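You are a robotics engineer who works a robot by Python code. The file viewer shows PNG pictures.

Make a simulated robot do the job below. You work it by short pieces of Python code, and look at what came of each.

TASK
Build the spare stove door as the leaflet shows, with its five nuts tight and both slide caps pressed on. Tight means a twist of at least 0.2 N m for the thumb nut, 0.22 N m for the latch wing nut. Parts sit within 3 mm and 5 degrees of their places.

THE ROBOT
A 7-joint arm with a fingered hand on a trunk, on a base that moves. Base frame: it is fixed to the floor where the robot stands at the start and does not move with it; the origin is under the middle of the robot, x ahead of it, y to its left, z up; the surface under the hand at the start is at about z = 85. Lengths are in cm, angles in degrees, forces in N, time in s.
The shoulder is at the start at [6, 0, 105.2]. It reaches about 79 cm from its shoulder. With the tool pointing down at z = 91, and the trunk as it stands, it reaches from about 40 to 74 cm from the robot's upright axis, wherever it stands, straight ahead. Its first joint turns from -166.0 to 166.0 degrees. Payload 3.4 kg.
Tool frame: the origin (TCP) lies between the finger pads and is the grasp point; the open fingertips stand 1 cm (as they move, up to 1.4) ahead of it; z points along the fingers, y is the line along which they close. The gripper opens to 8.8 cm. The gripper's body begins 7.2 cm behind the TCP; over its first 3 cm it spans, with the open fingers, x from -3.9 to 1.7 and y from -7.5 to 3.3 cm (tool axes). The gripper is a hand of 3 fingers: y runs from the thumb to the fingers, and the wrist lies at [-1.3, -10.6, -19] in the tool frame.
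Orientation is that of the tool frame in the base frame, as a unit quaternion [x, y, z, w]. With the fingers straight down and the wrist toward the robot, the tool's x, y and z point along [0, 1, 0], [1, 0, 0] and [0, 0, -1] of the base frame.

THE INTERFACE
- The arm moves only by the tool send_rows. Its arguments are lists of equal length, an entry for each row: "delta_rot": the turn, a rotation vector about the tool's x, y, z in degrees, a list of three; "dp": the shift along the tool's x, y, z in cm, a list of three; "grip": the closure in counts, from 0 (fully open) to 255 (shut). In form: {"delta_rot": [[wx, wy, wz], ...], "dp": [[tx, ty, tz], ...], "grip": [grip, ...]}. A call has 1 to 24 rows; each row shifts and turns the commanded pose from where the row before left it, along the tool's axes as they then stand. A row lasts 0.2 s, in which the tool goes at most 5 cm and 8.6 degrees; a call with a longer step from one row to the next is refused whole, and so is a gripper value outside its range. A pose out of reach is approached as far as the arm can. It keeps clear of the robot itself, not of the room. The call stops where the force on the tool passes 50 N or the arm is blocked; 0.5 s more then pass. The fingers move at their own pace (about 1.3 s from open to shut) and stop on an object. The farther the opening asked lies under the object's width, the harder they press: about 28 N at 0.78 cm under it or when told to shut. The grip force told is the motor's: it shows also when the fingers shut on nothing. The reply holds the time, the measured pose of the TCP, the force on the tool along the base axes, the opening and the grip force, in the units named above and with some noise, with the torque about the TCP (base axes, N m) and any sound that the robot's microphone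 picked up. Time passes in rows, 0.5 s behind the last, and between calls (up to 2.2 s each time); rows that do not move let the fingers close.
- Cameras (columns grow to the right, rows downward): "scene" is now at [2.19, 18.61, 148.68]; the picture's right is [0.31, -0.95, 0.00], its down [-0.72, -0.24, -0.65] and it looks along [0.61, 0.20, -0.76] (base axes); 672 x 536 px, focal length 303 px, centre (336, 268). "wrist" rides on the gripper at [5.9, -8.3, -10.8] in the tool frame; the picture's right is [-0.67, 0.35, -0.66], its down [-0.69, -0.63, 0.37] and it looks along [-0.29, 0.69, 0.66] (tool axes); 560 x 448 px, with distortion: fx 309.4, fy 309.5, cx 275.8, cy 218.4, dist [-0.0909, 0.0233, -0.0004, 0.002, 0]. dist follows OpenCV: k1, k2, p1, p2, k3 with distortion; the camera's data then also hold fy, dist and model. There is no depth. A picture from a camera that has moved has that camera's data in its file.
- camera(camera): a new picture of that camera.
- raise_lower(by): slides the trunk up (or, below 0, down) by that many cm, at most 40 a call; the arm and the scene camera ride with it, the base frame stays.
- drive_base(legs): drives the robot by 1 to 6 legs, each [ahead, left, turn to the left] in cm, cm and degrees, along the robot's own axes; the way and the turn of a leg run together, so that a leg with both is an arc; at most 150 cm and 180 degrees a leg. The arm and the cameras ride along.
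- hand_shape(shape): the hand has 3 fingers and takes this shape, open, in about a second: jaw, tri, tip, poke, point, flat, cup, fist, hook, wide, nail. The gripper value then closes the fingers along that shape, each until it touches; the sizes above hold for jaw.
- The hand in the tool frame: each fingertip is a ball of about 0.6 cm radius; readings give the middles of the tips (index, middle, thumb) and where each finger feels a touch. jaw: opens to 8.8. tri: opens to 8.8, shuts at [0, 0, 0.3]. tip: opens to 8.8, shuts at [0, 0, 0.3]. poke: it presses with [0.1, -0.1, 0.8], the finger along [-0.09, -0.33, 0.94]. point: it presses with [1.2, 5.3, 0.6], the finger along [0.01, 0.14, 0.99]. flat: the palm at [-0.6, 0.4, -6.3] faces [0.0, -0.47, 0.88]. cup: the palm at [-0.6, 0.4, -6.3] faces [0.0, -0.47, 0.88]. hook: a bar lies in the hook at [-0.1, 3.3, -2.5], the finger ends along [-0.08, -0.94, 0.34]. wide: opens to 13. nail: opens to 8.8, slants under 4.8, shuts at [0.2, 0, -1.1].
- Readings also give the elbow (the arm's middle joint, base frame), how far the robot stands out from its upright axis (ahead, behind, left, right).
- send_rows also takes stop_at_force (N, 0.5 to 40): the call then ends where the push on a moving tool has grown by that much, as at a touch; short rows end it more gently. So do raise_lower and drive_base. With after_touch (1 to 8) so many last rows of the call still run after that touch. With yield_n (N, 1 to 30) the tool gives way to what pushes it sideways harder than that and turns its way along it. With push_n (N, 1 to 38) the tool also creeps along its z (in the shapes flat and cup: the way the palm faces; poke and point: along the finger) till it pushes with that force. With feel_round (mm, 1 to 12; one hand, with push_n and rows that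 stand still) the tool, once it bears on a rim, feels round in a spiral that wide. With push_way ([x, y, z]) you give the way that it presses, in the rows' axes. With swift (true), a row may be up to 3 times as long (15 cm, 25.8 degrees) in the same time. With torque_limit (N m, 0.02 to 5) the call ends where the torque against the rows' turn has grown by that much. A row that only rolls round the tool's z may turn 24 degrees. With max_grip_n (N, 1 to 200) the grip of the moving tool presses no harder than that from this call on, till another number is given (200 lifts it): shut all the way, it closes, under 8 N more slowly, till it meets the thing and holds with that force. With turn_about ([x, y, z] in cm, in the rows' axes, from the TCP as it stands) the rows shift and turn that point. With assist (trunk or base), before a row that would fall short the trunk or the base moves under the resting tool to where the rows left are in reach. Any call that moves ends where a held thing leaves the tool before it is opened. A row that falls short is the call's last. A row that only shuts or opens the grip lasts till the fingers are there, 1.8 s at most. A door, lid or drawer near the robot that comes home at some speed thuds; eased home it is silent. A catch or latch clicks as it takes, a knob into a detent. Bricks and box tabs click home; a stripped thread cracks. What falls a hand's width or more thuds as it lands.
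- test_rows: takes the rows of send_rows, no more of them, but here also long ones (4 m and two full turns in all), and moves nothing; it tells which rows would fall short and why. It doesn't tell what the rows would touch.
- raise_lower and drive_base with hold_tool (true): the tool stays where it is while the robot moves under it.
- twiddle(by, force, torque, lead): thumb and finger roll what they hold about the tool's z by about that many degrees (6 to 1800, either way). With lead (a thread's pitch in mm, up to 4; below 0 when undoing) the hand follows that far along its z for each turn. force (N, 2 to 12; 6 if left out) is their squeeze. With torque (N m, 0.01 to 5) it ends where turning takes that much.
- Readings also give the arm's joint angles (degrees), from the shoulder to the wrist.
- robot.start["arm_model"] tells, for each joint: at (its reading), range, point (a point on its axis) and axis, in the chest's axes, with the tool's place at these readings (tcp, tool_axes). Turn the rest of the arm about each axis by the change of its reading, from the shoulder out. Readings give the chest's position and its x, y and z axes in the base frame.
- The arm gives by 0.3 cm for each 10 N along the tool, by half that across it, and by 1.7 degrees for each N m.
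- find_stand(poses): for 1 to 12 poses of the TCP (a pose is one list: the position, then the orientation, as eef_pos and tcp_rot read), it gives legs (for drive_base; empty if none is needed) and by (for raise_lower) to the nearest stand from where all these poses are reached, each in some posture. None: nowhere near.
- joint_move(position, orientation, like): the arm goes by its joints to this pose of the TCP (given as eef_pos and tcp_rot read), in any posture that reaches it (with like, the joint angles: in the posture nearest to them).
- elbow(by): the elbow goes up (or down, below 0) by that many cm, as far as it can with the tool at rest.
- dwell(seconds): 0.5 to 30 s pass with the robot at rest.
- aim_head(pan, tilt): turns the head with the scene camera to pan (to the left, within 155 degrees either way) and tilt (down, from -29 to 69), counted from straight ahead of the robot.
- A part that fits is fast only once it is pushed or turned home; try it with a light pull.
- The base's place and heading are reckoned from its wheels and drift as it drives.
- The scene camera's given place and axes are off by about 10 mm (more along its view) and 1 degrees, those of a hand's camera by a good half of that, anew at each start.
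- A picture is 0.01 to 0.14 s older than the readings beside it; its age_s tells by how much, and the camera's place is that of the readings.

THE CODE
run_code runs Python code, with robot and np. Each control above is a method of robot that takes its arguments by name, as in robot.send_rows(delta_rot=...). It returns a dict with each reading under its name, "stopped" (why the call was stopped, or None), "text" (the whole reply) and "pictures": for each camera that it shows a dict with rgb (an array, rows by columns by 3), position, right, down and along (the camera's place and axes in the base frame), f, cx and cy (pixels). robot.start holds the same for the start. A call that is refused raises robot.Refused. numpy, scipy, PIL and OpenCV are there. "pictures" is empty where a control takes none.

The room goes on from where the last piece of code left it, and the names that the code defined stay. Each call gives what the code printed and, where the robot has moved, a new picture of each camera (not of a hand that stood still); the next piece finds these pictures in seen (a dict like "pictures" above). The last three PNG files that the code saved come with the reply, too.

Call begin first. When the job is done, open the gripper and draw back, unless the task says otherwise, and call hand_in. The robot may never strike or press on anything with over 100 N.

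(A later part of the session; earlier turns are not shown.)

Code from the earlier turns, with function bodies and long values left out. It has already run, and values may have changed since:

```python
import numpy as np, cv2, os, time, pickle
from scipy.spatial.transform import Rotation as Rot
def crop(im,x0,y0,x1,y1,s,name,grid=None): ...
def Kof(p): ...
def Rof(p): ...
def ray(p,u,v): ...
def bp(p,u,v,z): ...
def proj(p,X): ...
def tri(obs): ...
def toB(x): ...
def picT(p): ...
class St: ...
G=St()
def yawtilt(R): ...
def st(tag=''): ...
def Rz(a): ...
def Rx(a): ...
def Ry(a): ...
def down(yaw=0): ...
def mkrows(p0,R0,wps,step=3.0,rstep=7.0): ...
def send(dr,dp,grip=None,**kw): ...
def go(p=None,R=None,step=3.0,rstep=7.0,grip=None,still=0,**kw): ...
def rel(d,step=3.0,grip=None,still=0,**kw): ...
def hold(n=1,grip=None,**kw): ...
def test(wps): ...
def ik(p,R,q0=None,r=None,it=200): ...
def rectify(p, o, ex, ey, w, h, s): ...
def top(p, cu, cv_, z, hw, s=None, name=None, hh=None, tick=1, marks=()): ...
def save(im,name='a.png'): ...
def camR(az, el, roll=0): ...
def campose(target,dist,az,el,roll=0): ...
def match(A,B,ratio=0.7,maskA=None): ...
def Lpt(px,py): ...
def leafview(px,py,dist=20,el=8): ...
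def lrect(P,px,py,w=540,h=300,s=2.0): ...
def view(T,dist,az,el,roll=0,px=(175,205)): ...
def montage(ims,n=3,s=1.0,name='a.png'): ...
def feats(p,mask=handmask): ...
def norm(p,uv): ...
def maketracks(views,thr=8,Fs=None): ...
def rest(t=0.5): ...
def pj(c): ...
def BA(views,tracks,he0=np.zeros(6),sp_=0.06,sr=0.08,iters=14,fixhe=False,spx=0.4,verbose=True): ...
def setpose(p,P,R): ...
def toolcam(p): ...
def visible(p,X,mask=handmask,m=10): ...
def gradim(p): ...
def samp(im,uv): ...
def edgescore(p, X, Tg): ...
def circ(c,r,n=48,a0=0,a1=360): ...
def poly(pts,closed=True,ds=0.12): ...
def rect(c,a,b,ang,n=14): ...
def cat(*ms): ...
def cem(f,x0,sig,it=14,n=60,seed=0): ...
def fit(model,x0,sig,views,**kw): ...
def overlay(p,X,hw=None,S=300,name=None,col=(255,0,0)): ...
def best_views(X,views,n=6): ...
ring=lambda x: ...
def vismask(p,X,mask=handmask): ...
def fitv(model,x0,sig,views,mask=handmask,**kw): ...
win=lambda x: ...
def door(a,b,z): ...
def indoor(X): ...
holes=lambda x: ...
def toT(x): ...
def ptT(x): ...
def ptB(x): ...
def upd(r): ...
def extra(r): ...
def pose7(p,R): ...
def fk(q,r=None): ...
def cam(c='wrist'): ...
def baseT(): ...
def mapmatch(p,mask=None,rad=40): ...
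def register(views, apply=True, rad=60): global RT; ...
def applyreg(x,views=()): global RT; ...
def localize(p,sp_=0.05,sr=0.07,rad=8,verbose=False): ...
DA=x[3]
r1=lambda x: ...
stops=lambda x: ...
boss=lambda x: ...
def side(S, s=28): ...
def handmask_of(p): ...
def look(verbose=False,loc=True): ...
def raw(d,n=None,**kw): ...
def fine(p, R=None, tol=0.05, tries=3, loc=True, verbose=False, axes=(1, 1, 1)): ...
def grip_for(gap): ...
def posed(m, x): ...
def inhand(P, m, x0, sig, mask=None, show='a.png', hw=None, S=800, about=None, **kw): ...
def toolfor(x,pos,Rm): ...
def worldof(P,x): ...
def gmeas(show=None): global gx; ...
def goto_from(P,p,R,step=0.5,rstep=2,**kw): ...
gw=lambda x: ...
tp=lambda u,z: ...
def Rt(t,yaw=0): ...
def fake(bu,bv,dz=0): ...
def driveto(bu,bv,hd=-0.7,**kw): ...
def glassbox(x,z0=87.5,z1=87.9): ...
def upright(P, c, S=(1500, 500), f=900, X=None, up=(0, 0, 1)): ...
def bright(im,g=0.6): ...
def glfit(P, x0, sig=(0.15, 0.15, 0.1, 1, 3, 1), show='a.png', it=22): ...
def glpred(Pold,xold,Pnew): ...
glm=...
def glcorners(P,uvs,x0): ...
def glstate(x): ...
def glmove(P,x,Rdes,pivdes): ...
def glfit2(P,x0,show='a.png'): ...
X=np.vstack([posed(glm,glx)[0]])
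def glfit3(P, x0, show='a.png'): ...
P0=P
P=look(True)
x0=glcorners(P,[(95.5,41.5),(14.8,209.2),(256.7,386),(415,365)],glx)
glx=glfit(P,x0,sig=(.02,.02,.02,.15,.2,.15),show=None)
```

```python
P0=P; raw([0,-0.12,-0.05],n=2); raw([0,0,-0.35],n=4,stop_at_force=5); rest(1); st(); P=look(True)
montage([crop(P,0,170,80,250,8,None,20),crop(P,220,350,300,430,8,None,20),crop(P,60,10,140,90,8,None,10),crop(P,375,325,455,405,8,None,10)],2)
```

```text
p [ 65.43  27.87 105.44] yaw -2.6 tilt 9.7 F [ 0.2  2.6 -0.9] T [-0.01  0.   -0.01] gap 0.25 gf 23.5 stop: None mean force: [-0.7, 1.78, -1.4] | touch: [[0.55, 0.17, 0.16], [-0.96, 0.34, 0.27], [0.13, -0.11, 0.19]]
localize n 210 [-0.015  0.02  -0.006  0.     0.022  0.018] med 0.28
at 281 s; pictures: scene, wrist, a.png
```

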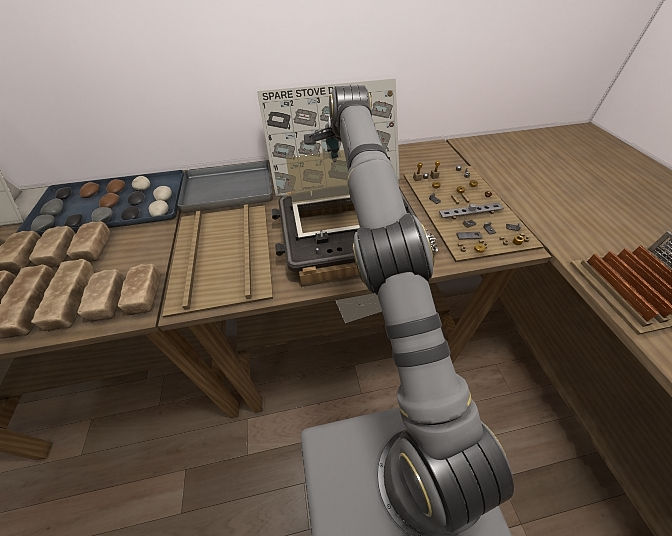

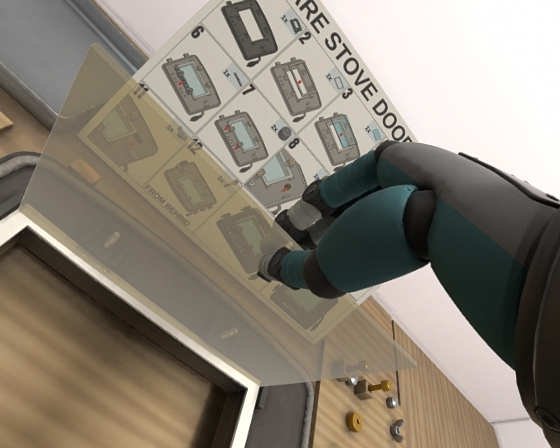

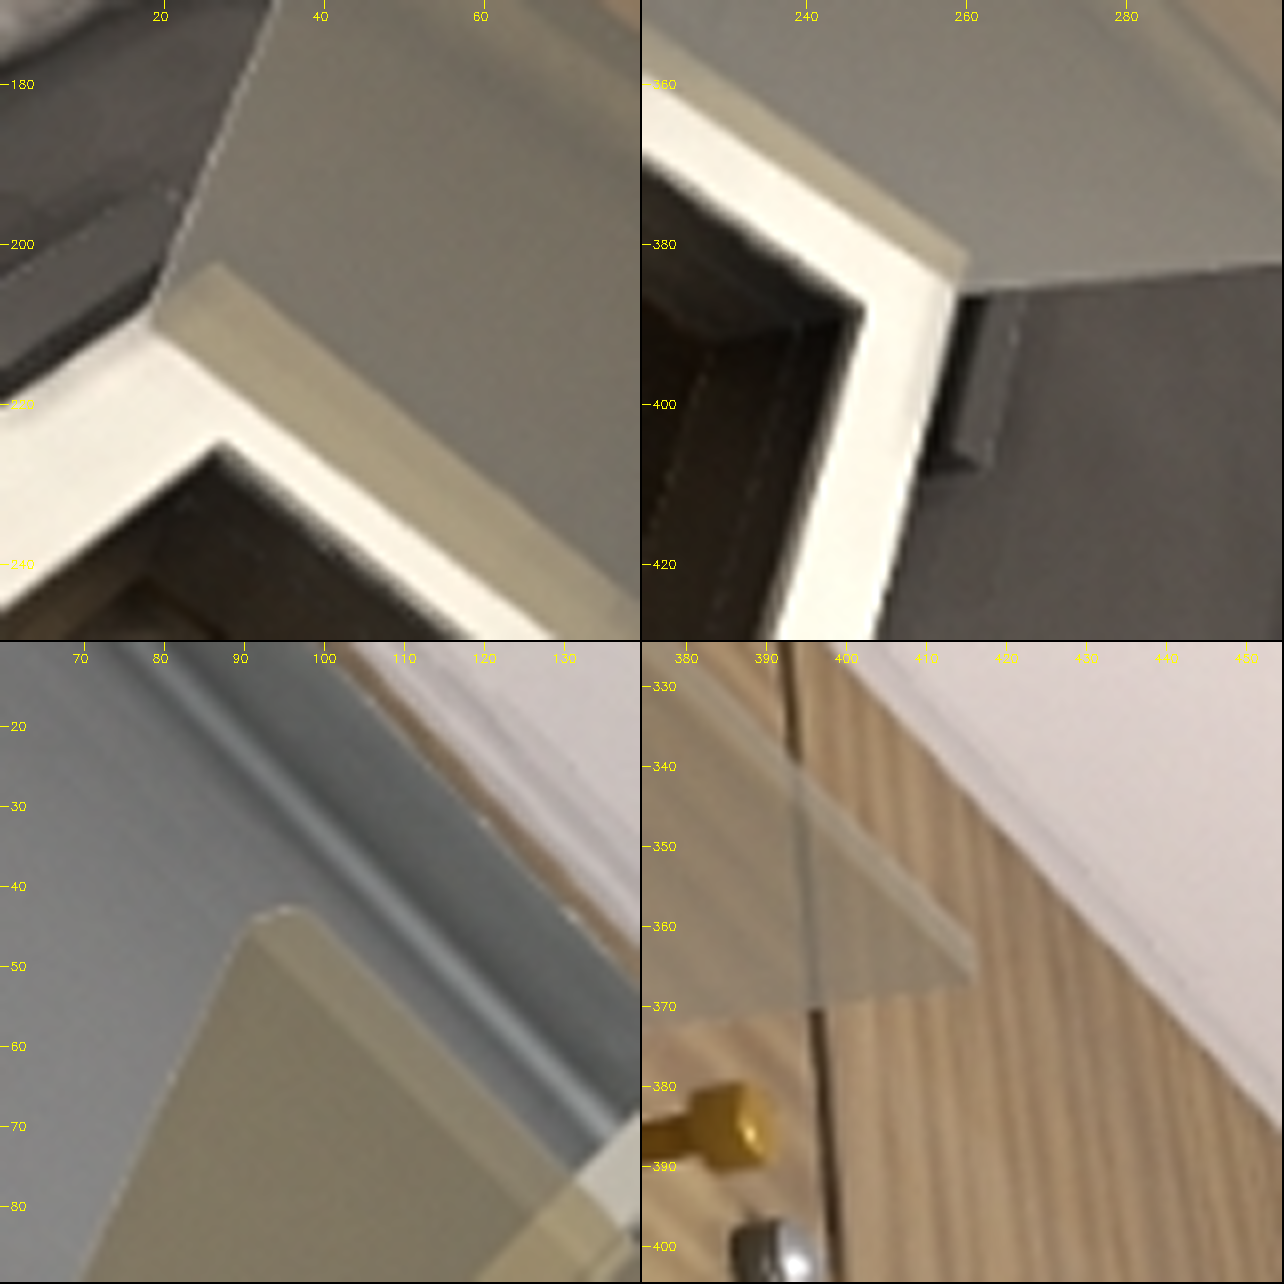

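```python
x0=glcorners(P,[(94,43),(18,210.5),(258.5,386),(416,365)],glx); glstate(x0); glx=x0
def arcpose(al,pu,rad=13.0,yaw=-1.8):
    return door(pu,0.0,92.5)+Rz(DA)@Ry(al)@[-rad,0.04,0.1], Rt(28+(al-6)*0.65,yaw)
print(arcpose(86,6.55)[0],P['tp'])
wps=[arcpose(a,6.6) for a in np.arange(84,54,-3)]
dr,dp=mkrows(P['tp'],P['tR'],wps,0.8,3); P0=P; send(dr,dp,stop_at_force=9); rest(1); st(); print(G.q); P=look(True)
```

```text
corner fit [ 65.351  27.817 106.84   -0.039  85.479   0.262] [ 0.018  0.304 -0.475 -0.79   1.16   0.448 -0.423 -0.057]
  corners FL FR NL NR [[6.42, 11.61, 92.5], [6.82, -11.79, 92.44], [5.29, 11.56, 106.85], [5.68, -11.84, 106.8]]
[ 65.411  27.995 105.475] [ 65.338  27.854 105.479]
 p [ 59.34  27.97 103.47] yaw -1.9 tilt 28.9 F [ 0.8 -0.9 -0.6] T [ 0.02 -0.06  0.01] gap 0.24 gf 24.4 stop: None mean force: [-0.21, -0.59, -0.69] | touch: [[0.58, 0.24, 0.17], [-0.89, 0.35, 0.28], [0.07, -0.18, 0.15]]
[ -7.1  18.2  -7.7  96.7  22.5  -0.7 -20. ]
localize n 170 [-0.014 -0.     0.022  0.    -0.038 -0.009] med 0.30
at 285 s; pictures: scene, wrist
```

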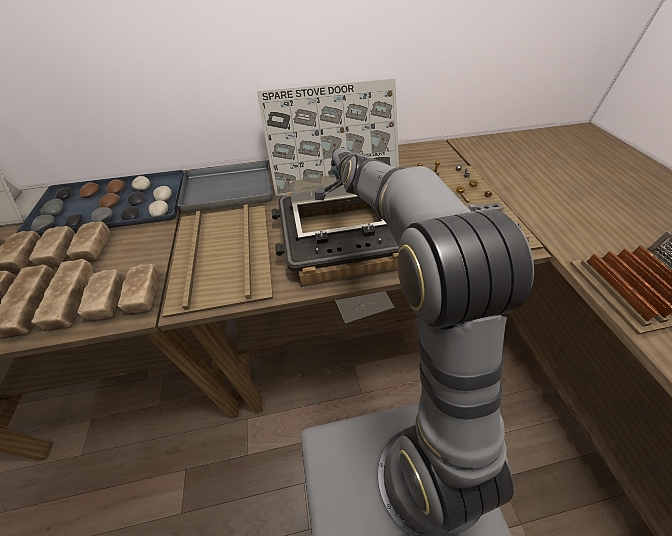

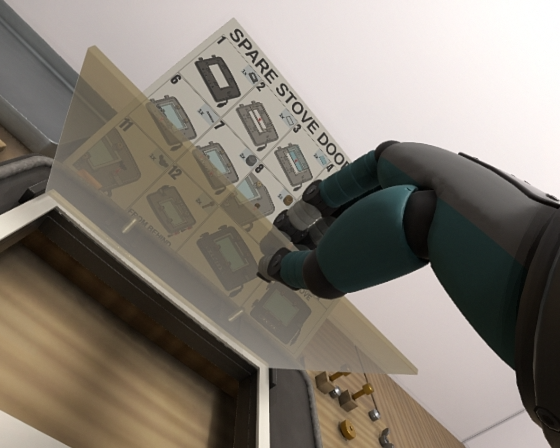

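```python
x0=glcorners(P,[(93,46),(44,191),(268.5,368),(416,372)],glpred(P0,glx,P)); glstate(x0); glx=x0
wps=[arcpose(a,6.6+0.45*(57-a)/27) for a in np.arange(54,29,-3)]
dr,dp=mkrows(P['tp'],P['tR'],wps,0.8,3); P0=P; send(dr,dp,stop_at_force=9); rest(1); st(); print(G.q); P=look(True)
crop(P,0,0,450,448,2.4,'a.png',20);
```

```text
corner fit [ 58.611  27.847 104.644   0.008  57.071   0.534] [-0.077 -0.091  0.446  0.49  -1.264 -0.423  0.615  0.005]
  corners FL FR NL NR [[6.36, 11.71, 92.5], [6.85, -11.68, 92.4], [-1.47, 11.5, 104.59], [-0.98, -11.9, 104.48]]
 p [55.42 27.88 98.99] yaw -1.7 tilt 46.4 F [-0.6  0.  -1.3] T [ 0.02 -0.07  0.03] gap 0.27 gf 24.2 stop: None mean force: [-1.11, -0.37, -0.44] | touch: [[0.58, 0.08, 0.2], [-1.22, 0.18, 0.5], [0.12, -0.24, 0.11]]
[ 17.7  18.2  19.6 120.1   4.  -40.9  -8.6]
localize n 55 [-0.024  0.03   0.004 -0.001 -0.004  0.04 ] med 0.35
at 290 s; pictures: scene, wrist, a.png
```

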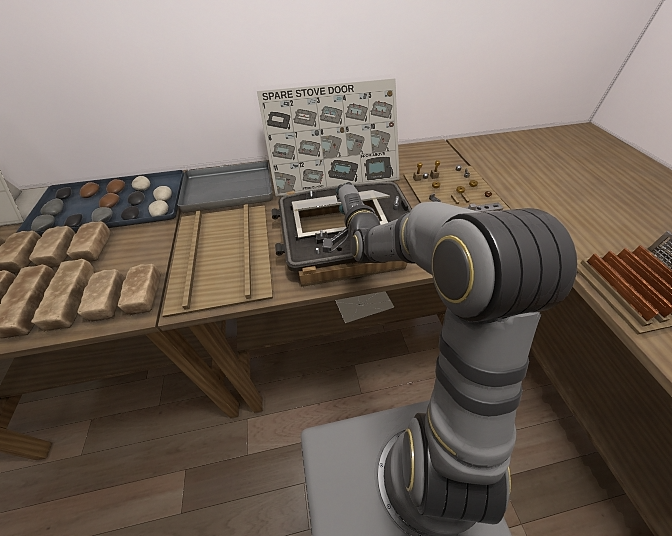

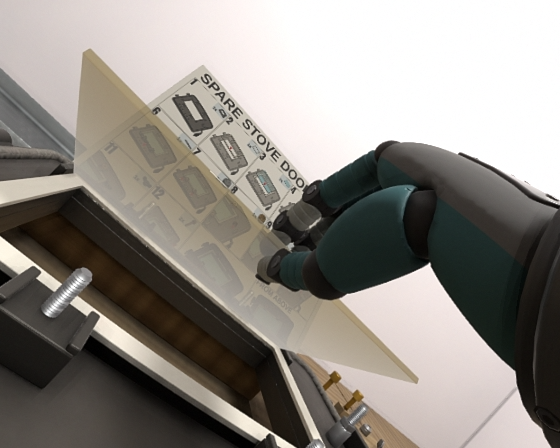

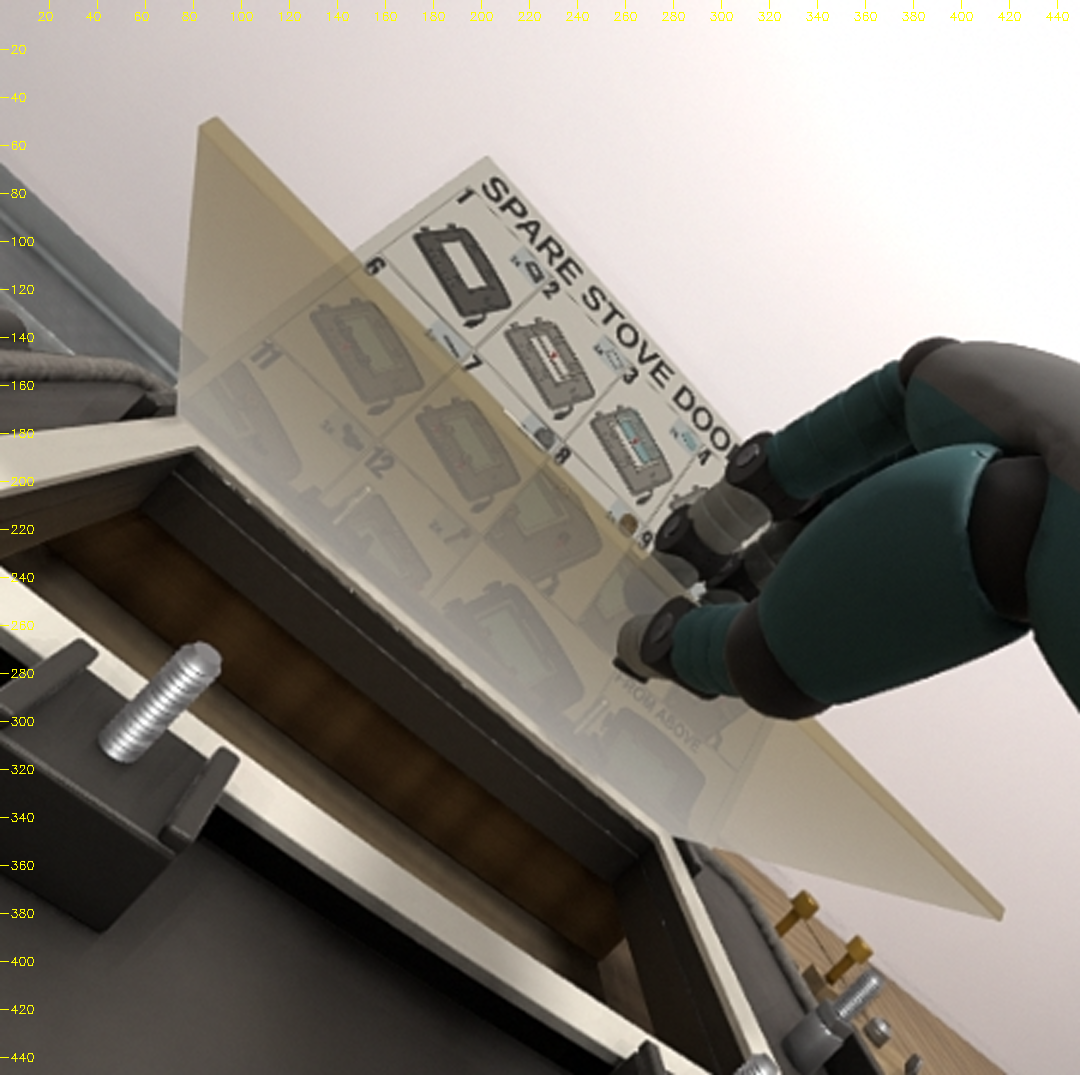

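```python
x0=glcorners(P,[(86,50),(73,173),(279,348),(417.5,380)],glpred(P0,glx,P)); R_=glstate(x0); glx=x0; print(R_.T@(P['tp']-x0[:3]))
wps=[arcpose(a,7.05+0.1*(30-a)/21) for a in np.arange(27,8,-3)]
wps=[(p+[0,0.08,0],R) for p,R in wps]
dr,dp=mkrows(P['tp'],P['tR'],wps,0.6,3); P0=P; send(dr,dp,stop_at_force=7); rest(1); st(); print(G.q,G.tips); P=look(True); print(indoor(P['tp']))
S=cam('scene'); montage([bright(upright(P,[55,30,93],S=(1200,600),f=800)),crop(S,270,170,430,270,7.5,None)],1)
```

```text
corner fit [54.183 27.981 99.682  0.003 29.206 -0.221] [ 0.013  0.014 -0.068 -0.07   0.159  0.072 -0.071 -0.013]
  corners FL FR NL NR [[6.88, 11.69, 92.47], [7.1, -11.71, 92.49], [-5.69, 11.58, 99.5], [-5.47, -11.82, 99.52]]
[1.35  0.043 0.054]
 p [54.09 28.22 94.61] yaw -2.4 tilt 60.4 F [-3.6 -1.5  1.4] T [-0.09 -0.28 -0.06] gap 0.31 gf 24.2 stop: None mean force: [-1.67, -2.67, 0.91] | touch: [[0.58, 0.23, 0.32], [-1.39, 0.27, 0.67], [0.09, -0.54, -0.47]]
[ 15.8  32.9  17.9 124.   -0.4 -72.9  -9.3] [[ 0.66  0.39  0.27]
 [-0.98  0.67  0.24]
 [-0.03 -0.8   0.22]]
localize n 14 [-0.001  0.013 -0.007 -0.002  0.011  0.023] med 0.42
[-5.621  0.177 94.606]
at 294 s; pictures: scene, wrist, a.png
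```

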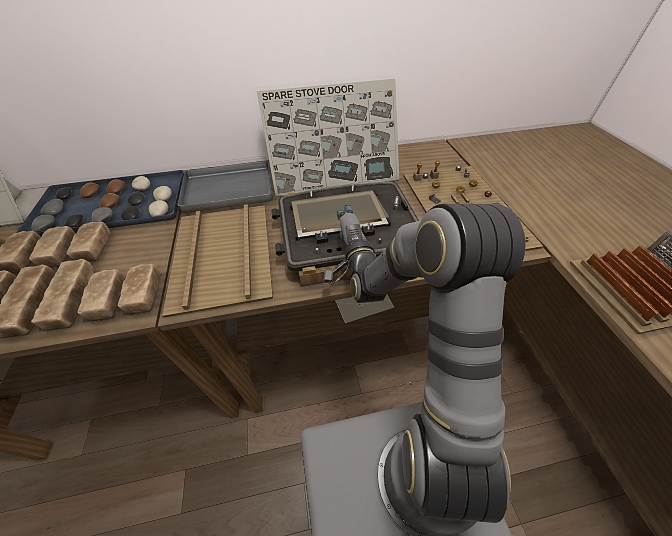

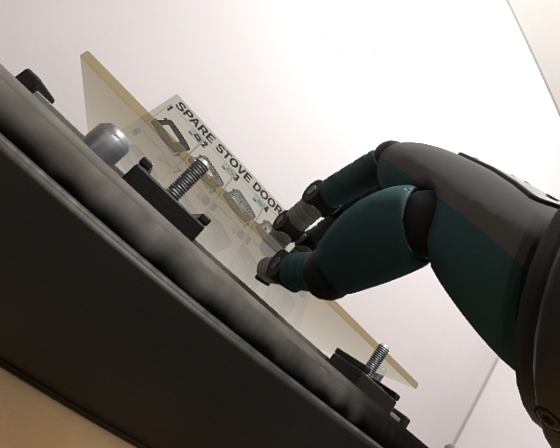

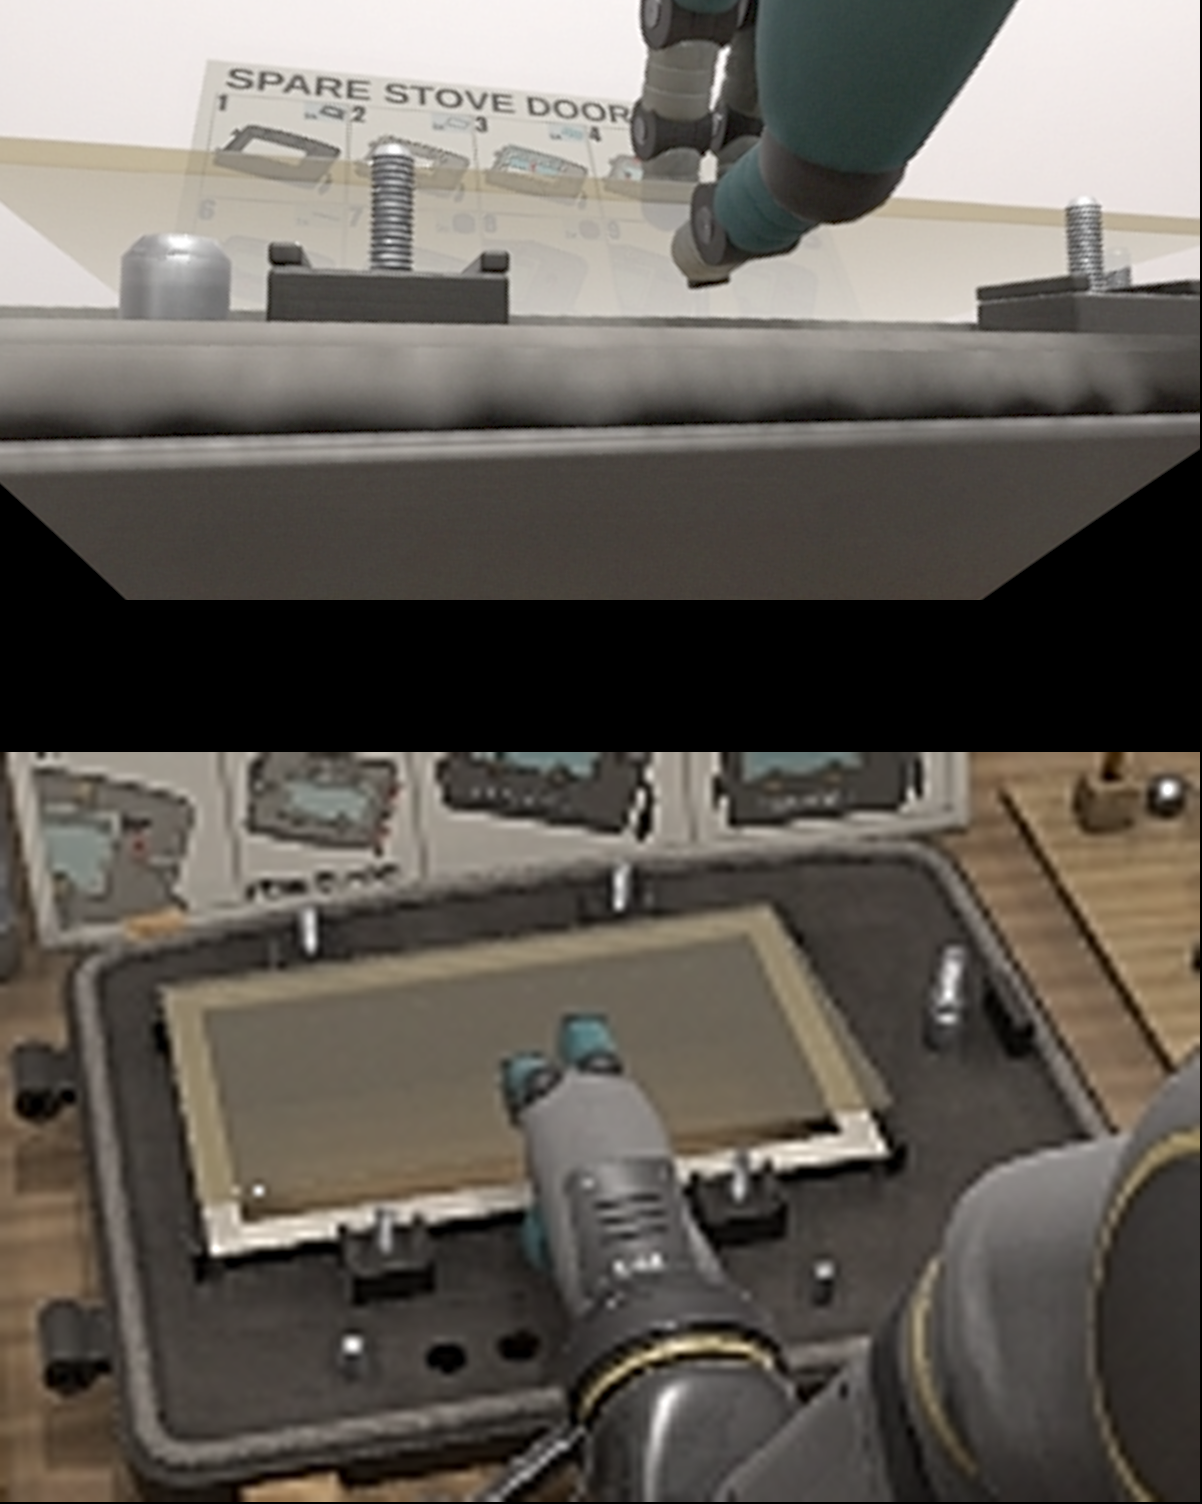

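```python
raw([0,-0.12,0.05],n=2); hold(1,grip=232); st(); hold(1,grip=220); rest(); st(); print(G.tips); P=look(loc=False)
th=lambda P:indoor(P['tp']+P['tR']@P['tips'][2])
print('thumb',th(P)); a=bright(upright(P,[53,31,94],S=(1200,400),f=1000))
raw([-1.0,0,0],n=5,stop_at_force=6); rest(); st(); P=look(loc=False); print('thumb',th(P)); b=bright(upright(P,[53,31,94],S=(1200,400),f=1000))
S=cam('scene'); montage([a,b,crop(S,270,180,430,260,7.5,None)],1)
```

```text
p [54.21 28.12 94.56] yaw -2.3 tilt 60.1 F [-0.3  0.6 -1.1] T [0.   0.   0.02] gap 0.9 gf 0.1 stop: None mean force: [-1.27, -0.44, -1.3] | touch: [-, -, [-0.01, -0.75, -0.24]]
 p [54.21 28.09 94.56] yaw -2.3 tilt 60.1 F [-1.3 -0.6 -2.5] T [-0.02 -0.02  0.  ] gap 1.16 gf 0.0 stop: None mean force: [0.74, 0.48, -2.15] | touch: [-, -, [0.08, -0.83, -0.29]]
[[ 0.62  0.66  0.24]
 [-1.03  0.97  0.21]
 [ 0.04 -1.16  0.11]]
thumb [-5.884  0.115 93.519]
 p [53.34 28.23 94.49] yaw -2.3 tilt 60.1 F [ 0.3  0.5 -1.4] T [ 0.01 -0.05  0.01] gap 1.43 gf 0.0 stop: None mean force: [0.56, 0.13, -1.71] | touch: [-, -, [0.08, -0.56, -0.09]]
thumb [-6.722  0.254 93.667]
at 298 s; pictures: scene, wrist, a.png
```

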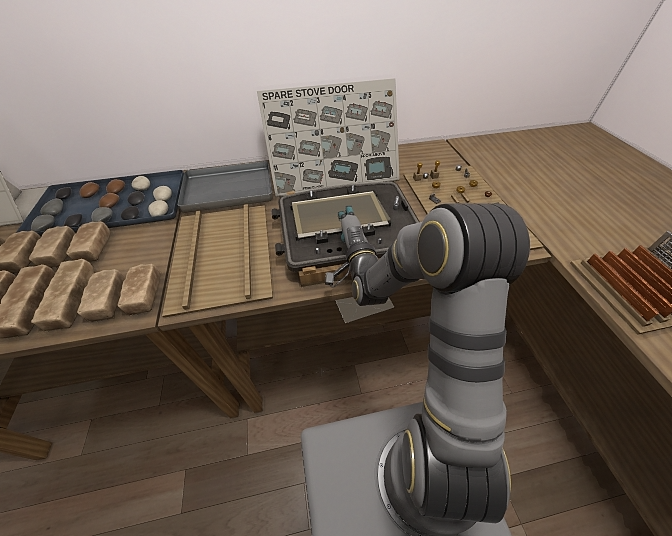

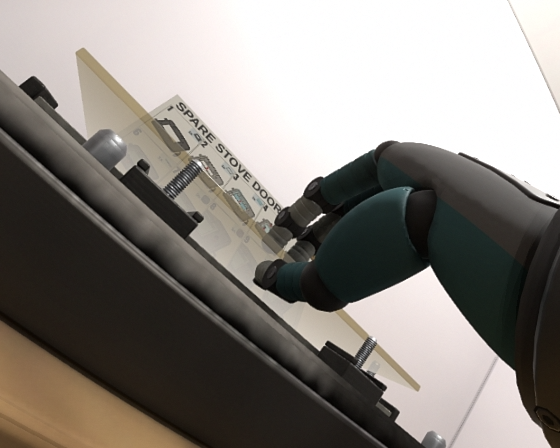

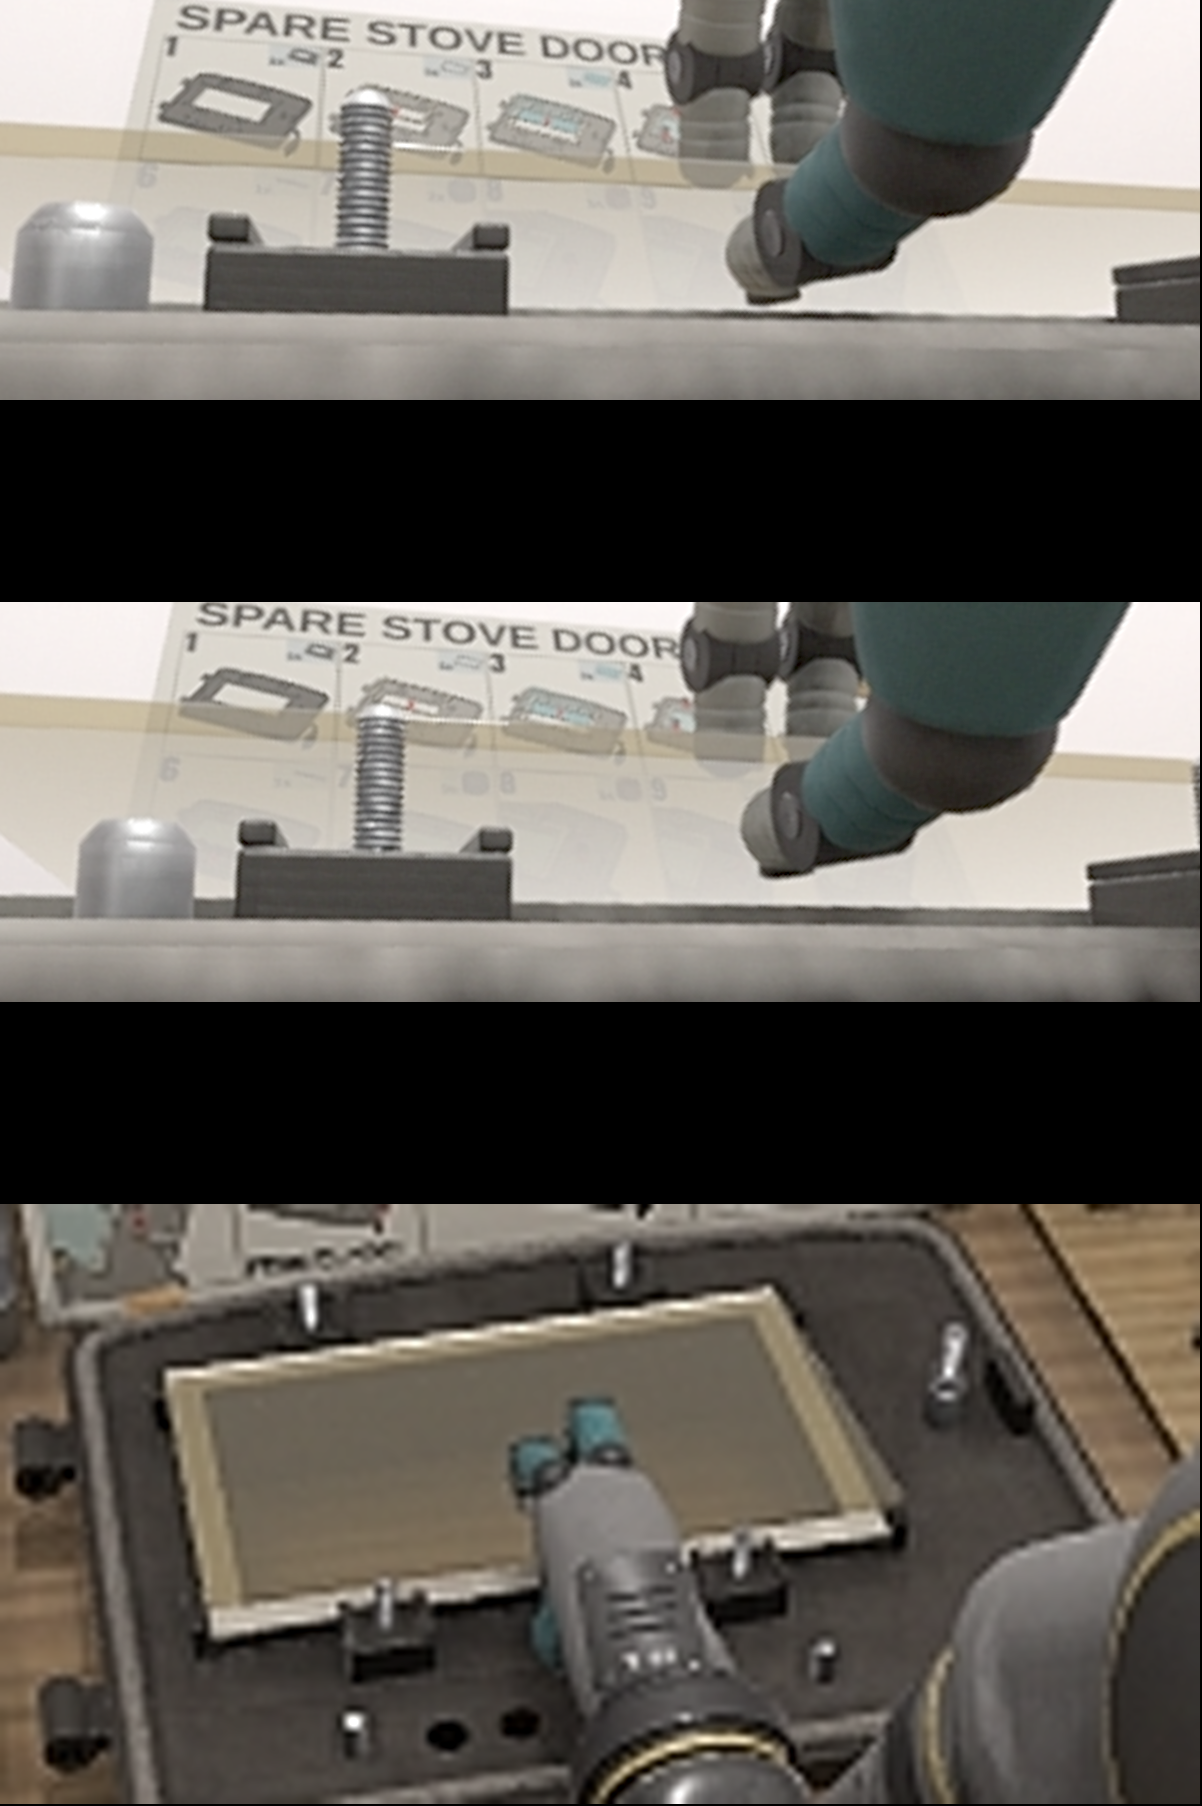

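```python
raw([0,-0.1,-0.42],n=3,stop_at_force=5); rest(); st(); P=look(loc=False); print('thumb',th(P))
raw([-7.85-th(P)[0],0,0],n=6,stop_at_force=7); rest(); st(); P=look(loc=False); print('thumb',th(P)); a=bright(upright(P,[53,31,94],S=(1200,400),f=1000))
if not G.r['stopped']:
    raw([0,0,92.55-th(P)[2]],n=6,stop_at_force=6); rest(); st(); P=look(loc=False); print('thumb',th(P))
b=bright(upright(P,[53,31,94],S=(1200,400),f=1000))
S=cam('scene'); save(np.vstack([a,b,crop(S,270,180,430,260,7.5,None)]))
```

```text
p [53.14 28.03 94.15] yaw -2.3 tilt 60.1 F [-0.1  0.4 -0.9] T [-0.03 -0.02  0.  ] gap 1.21 gf 0.0 stop: None mean force: [-0.18, 0.48, -1.12] | touch: [-, -, [0.13, -0.85, -0.24]]
thumb [-6.758  0.153 93.225]
 p [52.3  28.09 94.03] yaw -2.3 tilt 60.1 F [ 0.  -0.2 -1.6] T [-0.01  0.    0.03] gap 1.25 gf 0.1 stop: None mean force: [0.64, -0.05, -1.28] | touch: [-, -, [0.11, -0.65, -0.19]]
thumb [-7.795  0.077 92.971]
 p [52.16 28.02 93.77] yaw -2.3 tilt 60.2 F [ 1.1 -0.3 -1.7] T [ 0.    0.01 -0.09] gap 1.3 gf 0.0 stop: None mean force: [0.4, -0.13, -1.69] | touch: [-, -, [0.09, -0.56, -0.21]]
thumb [-7.963 -0.089 92.901]
at 304 s; pictures: scene, wrist, a.png
```

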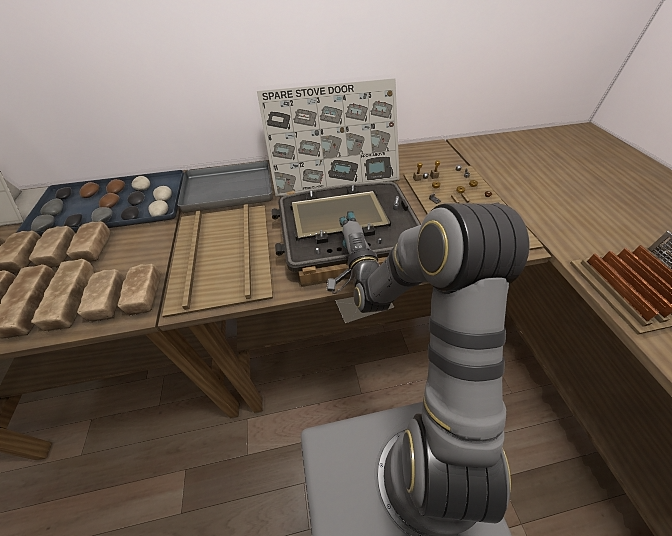

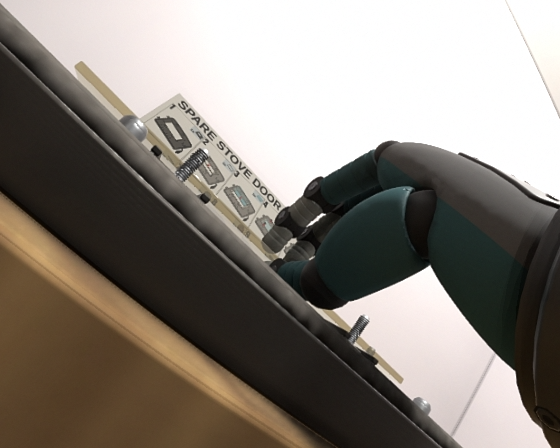

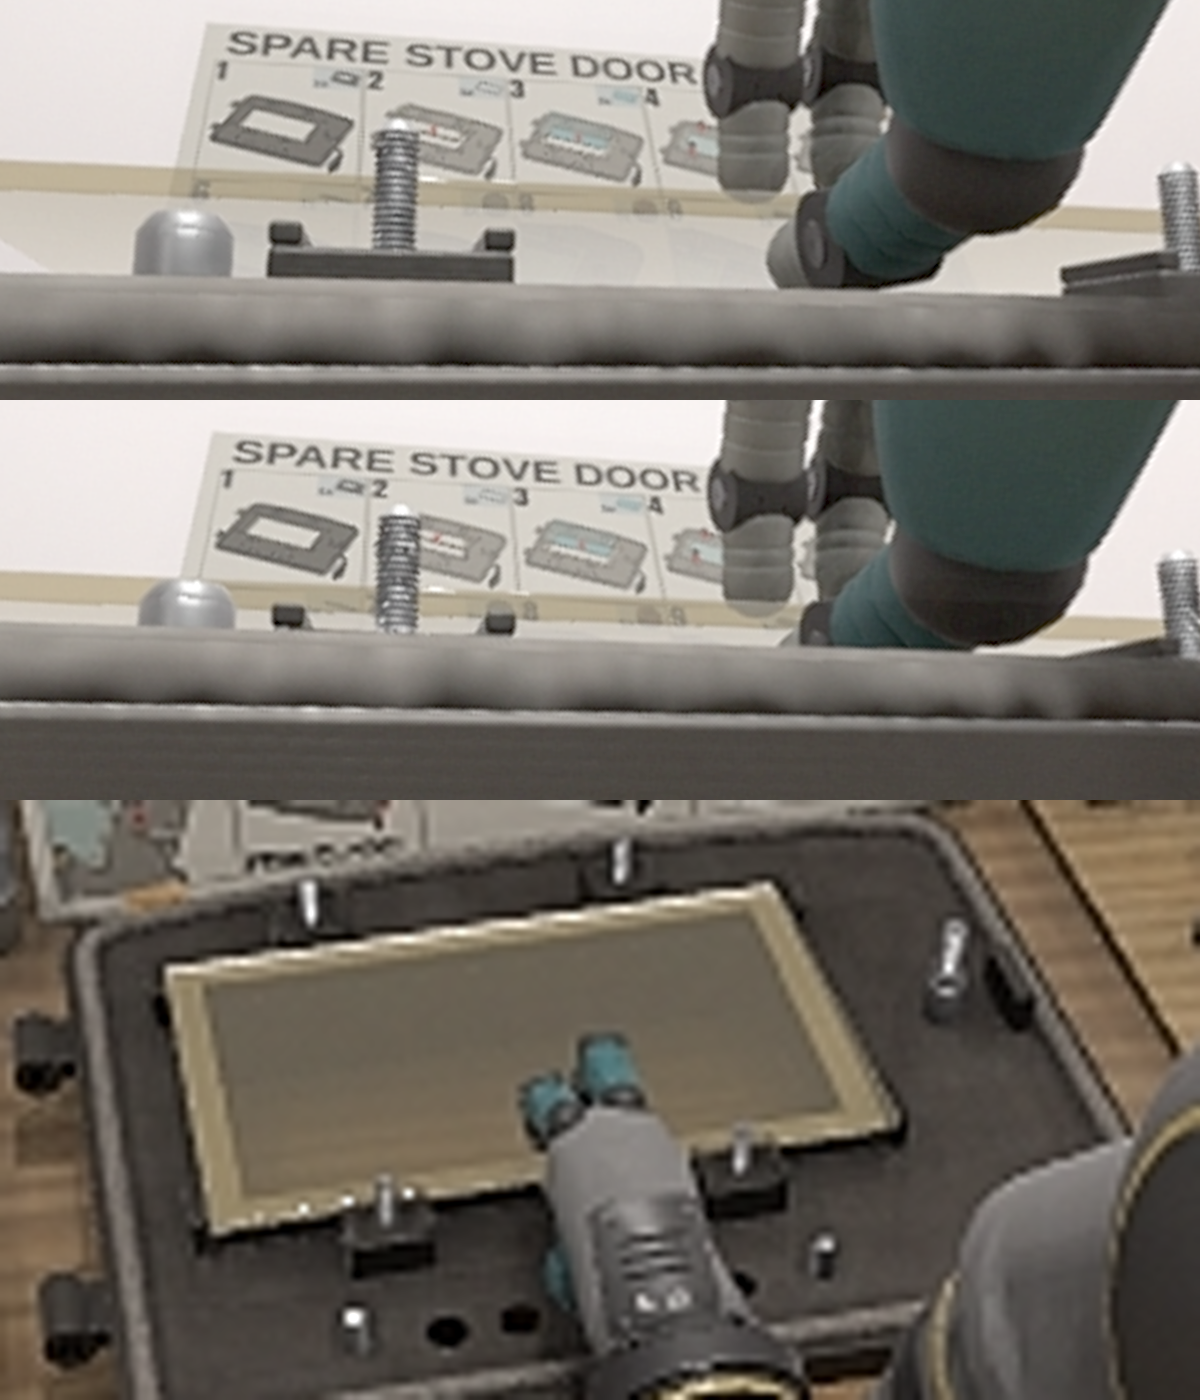

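```python
raw([-0.05,0,-0.45],n=5,stop_at_force=6); rest(1); st(); P=look(loc=False); print('thumb',th(P)); a=bright(upright(P,[53,31,94],S=(1200,400),f=1000))
raw([-1.1,0,0],n=5,stop_at_force=5); rest(1); st(); P=look(loc=False); print('thumb',th(P)); b=bright(upright(P,[53,31,94],S=(1200,400),f=1000))
S=cam('scene'); save(np.vstack([a,b,crop(S,270,180,430,260,7.5,None)]))
```

```text
p [52.08 28.   93.41] yaw -2.3 tilt 60.2 F [0.5 1.1 3. ] T [ 0.04 -0.05 -0.03] gap 1.03 gf 0.1 stop: None mean force: [0.28, 0.21, 2.42] | touch: [[0.57, 0.41, 0.44], -, -]
thumb [-7.876  0.018 92.296]
 p [51.08 28.11 93.53] yaw -2.2 tilt 60.3 F [2.4 1.2 5.3] T [ 0.02 -0.02 -0.01] gap 0.95 gf 0.0 stop: None mean force: [0.95, 1.66, 5.11] | touch: [[0.49, 0.39, 0.41], -, -]
thumb [-8.938  0.043 92.404]
at 309 s; pictures: scene, wrist, a.png
```

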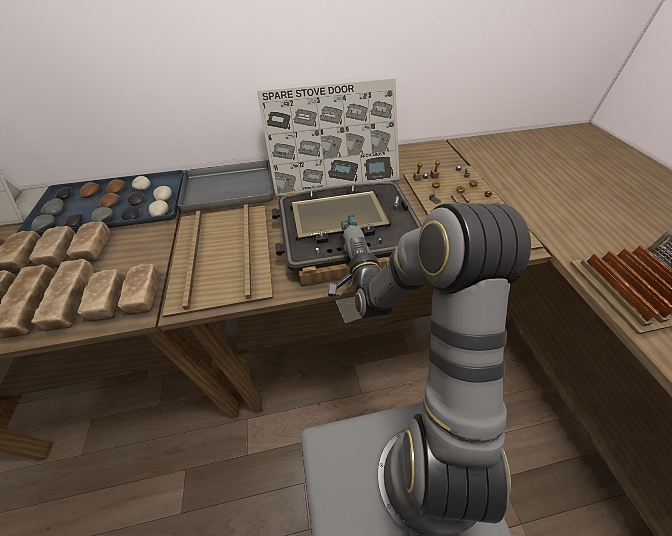

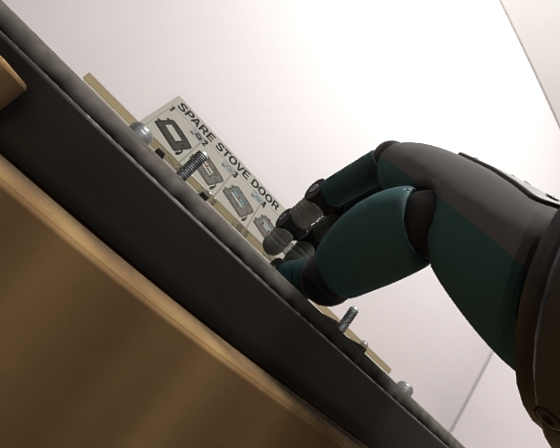

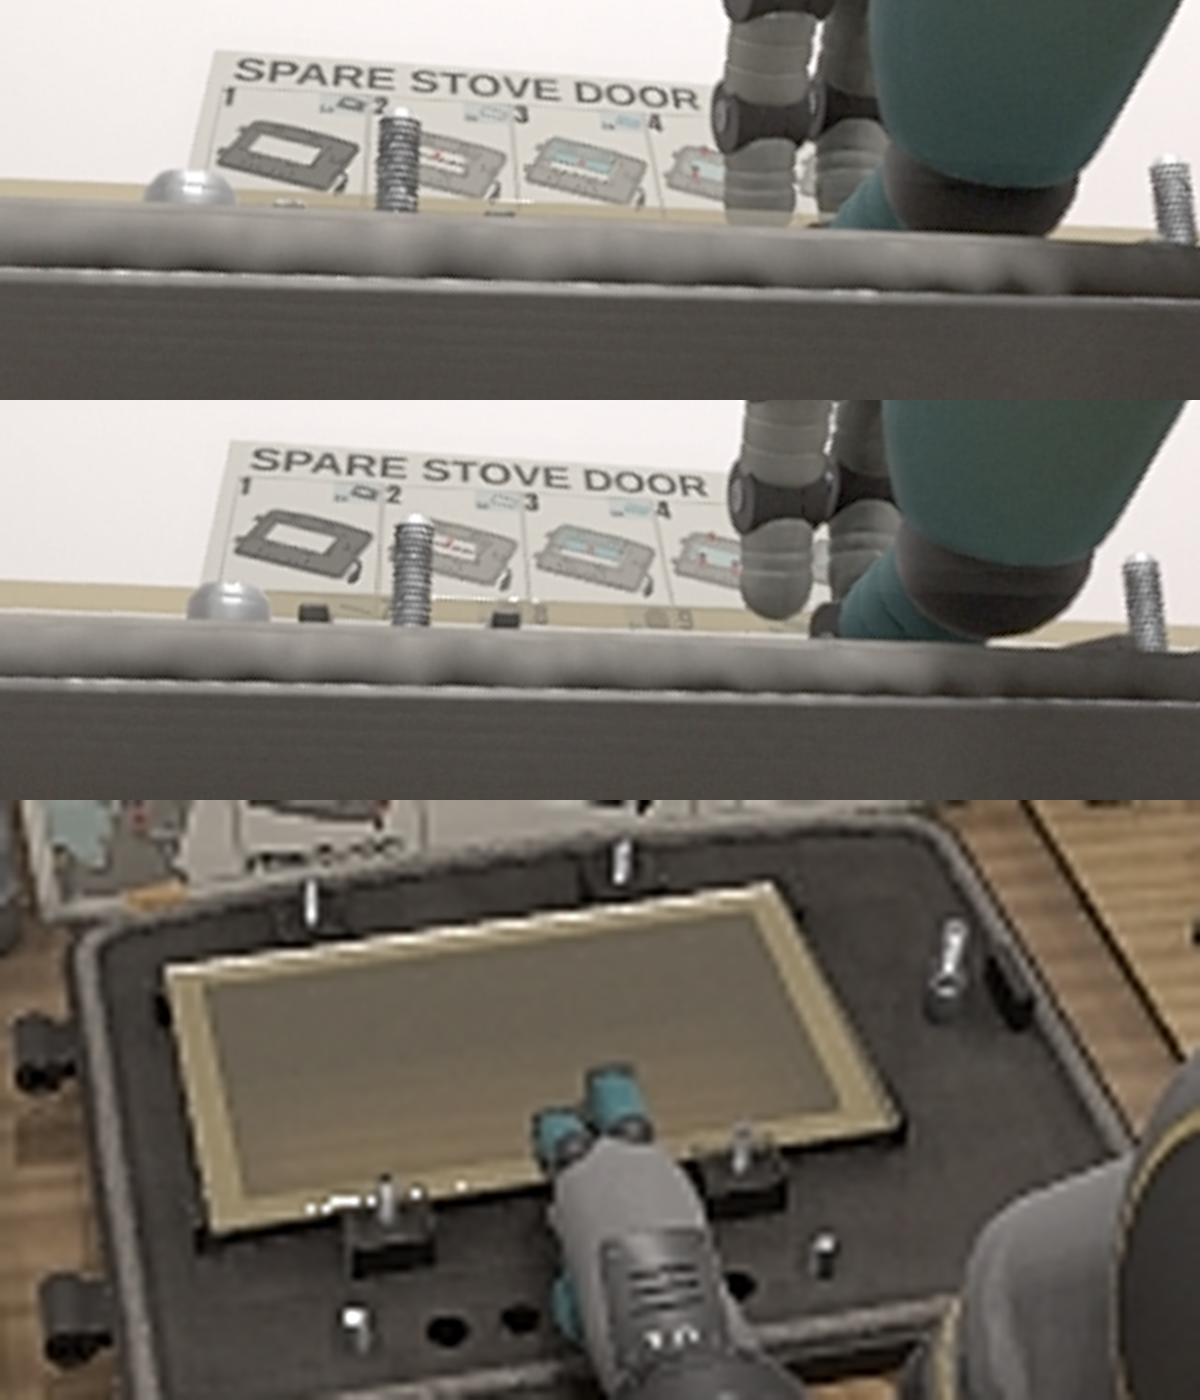

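```python
raw([-0.3,0,0.5],n=2); raw([0,0,0.6],n=3,grip=[210,200,190]); hold(1); rest(); st(); print(G.tips)
P=look(loc=False); tt=np.array([0.0,-1.72,0.3]); th2=lambda P:indoor(P['tp']+P['tR']@tt); print('thumb',th2(P))
t=th2(P); raw([0,-t[1],93.05-t[2]],n=2); rest(); P=look(loc=False); t=th2(P); print('thumb',t)
for k in range(12):
    raw([0.25,0,0],n=2); rest(); P=look(loc=False); t=th2(P); print(t,G.fm.round(1),extra(G.r))
    if G.fm[0]<-3.5 or t[0]>-7.6: break
a=bright(upright(P,[53,31,94],S=(1200,400),f=1000));S=cam('scene'); save(np.vstack([a,crop(S,270,180,430,260,7.5,None)]))
```

```text
p [50.79 27.98 94.37] yaw -2.3 tilt 60.1 F [-0.9 -0.8 -0.3] T [-0.03 -0.01  0.01] gap 2.07 gf 0.1 stop: None mean force: [0.12, -0.21, -0.08]
[[ 0.51  1.69  0.45]
 [-1.    1.8   0.39]
 [-0.02 -1.85  0.25]]
thumb [-9.51  -0.159 92.718]
thumb [-9.637  0.011 93.052]
[-9.294 -0.044 92.996] [-0.1  0.3 -0.1] mean force: [-0.24, 0.26, -0.06]
[-9.06  -0.035 93.09 ] [-0.1  0.1  0.3] mean force: [-0.09, 0.07, 0.28]
[-8.905 -0.034 92.997] [-0.  -0.4  0.1] mean force: [0.1, -0.35, 0.06]
[-8.586  0.054 92.98 ] [-0.3  0.  -0.1] mean force: [-0.25, -0.09, -0.07]
[-8.37   0.036 93.101] [-0.9  0.3 -0.1] mean force: [-0.94, -0.03, -0.07] | touch: [-, -, [-0.01, -1.35, 0.54]]
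[-8.133 -0.029 93.034] [-0.5  0.5 -0.5] mean force: [-0.6, 0.27, -0.53] | touch: [-, -, [0.02, -1.29, 0.47]]
[-7.861  0.056 92.983] [-0.6  0.1 -0.7] mean force: [-0.6, -0.13, -0.74] | touch: [-, -, [-0.01, -1.34, 0.56]]
[-7.633 -0.042 93.132] [-1.3  0.   0.6] mean force: [-1.22, -0.46, 0.63] | touch: [-, -, [0.0, -1.8, 0.85]]
[-7.587 -0.047 93.117] [-4.5  0.1  1.9] mean force: [-4.2, -1.58, 1.87] | touch: [-, -, [-0.08, -1.94, 0.93]]
at 326 s; pictures: scene, wrist, a.png
```

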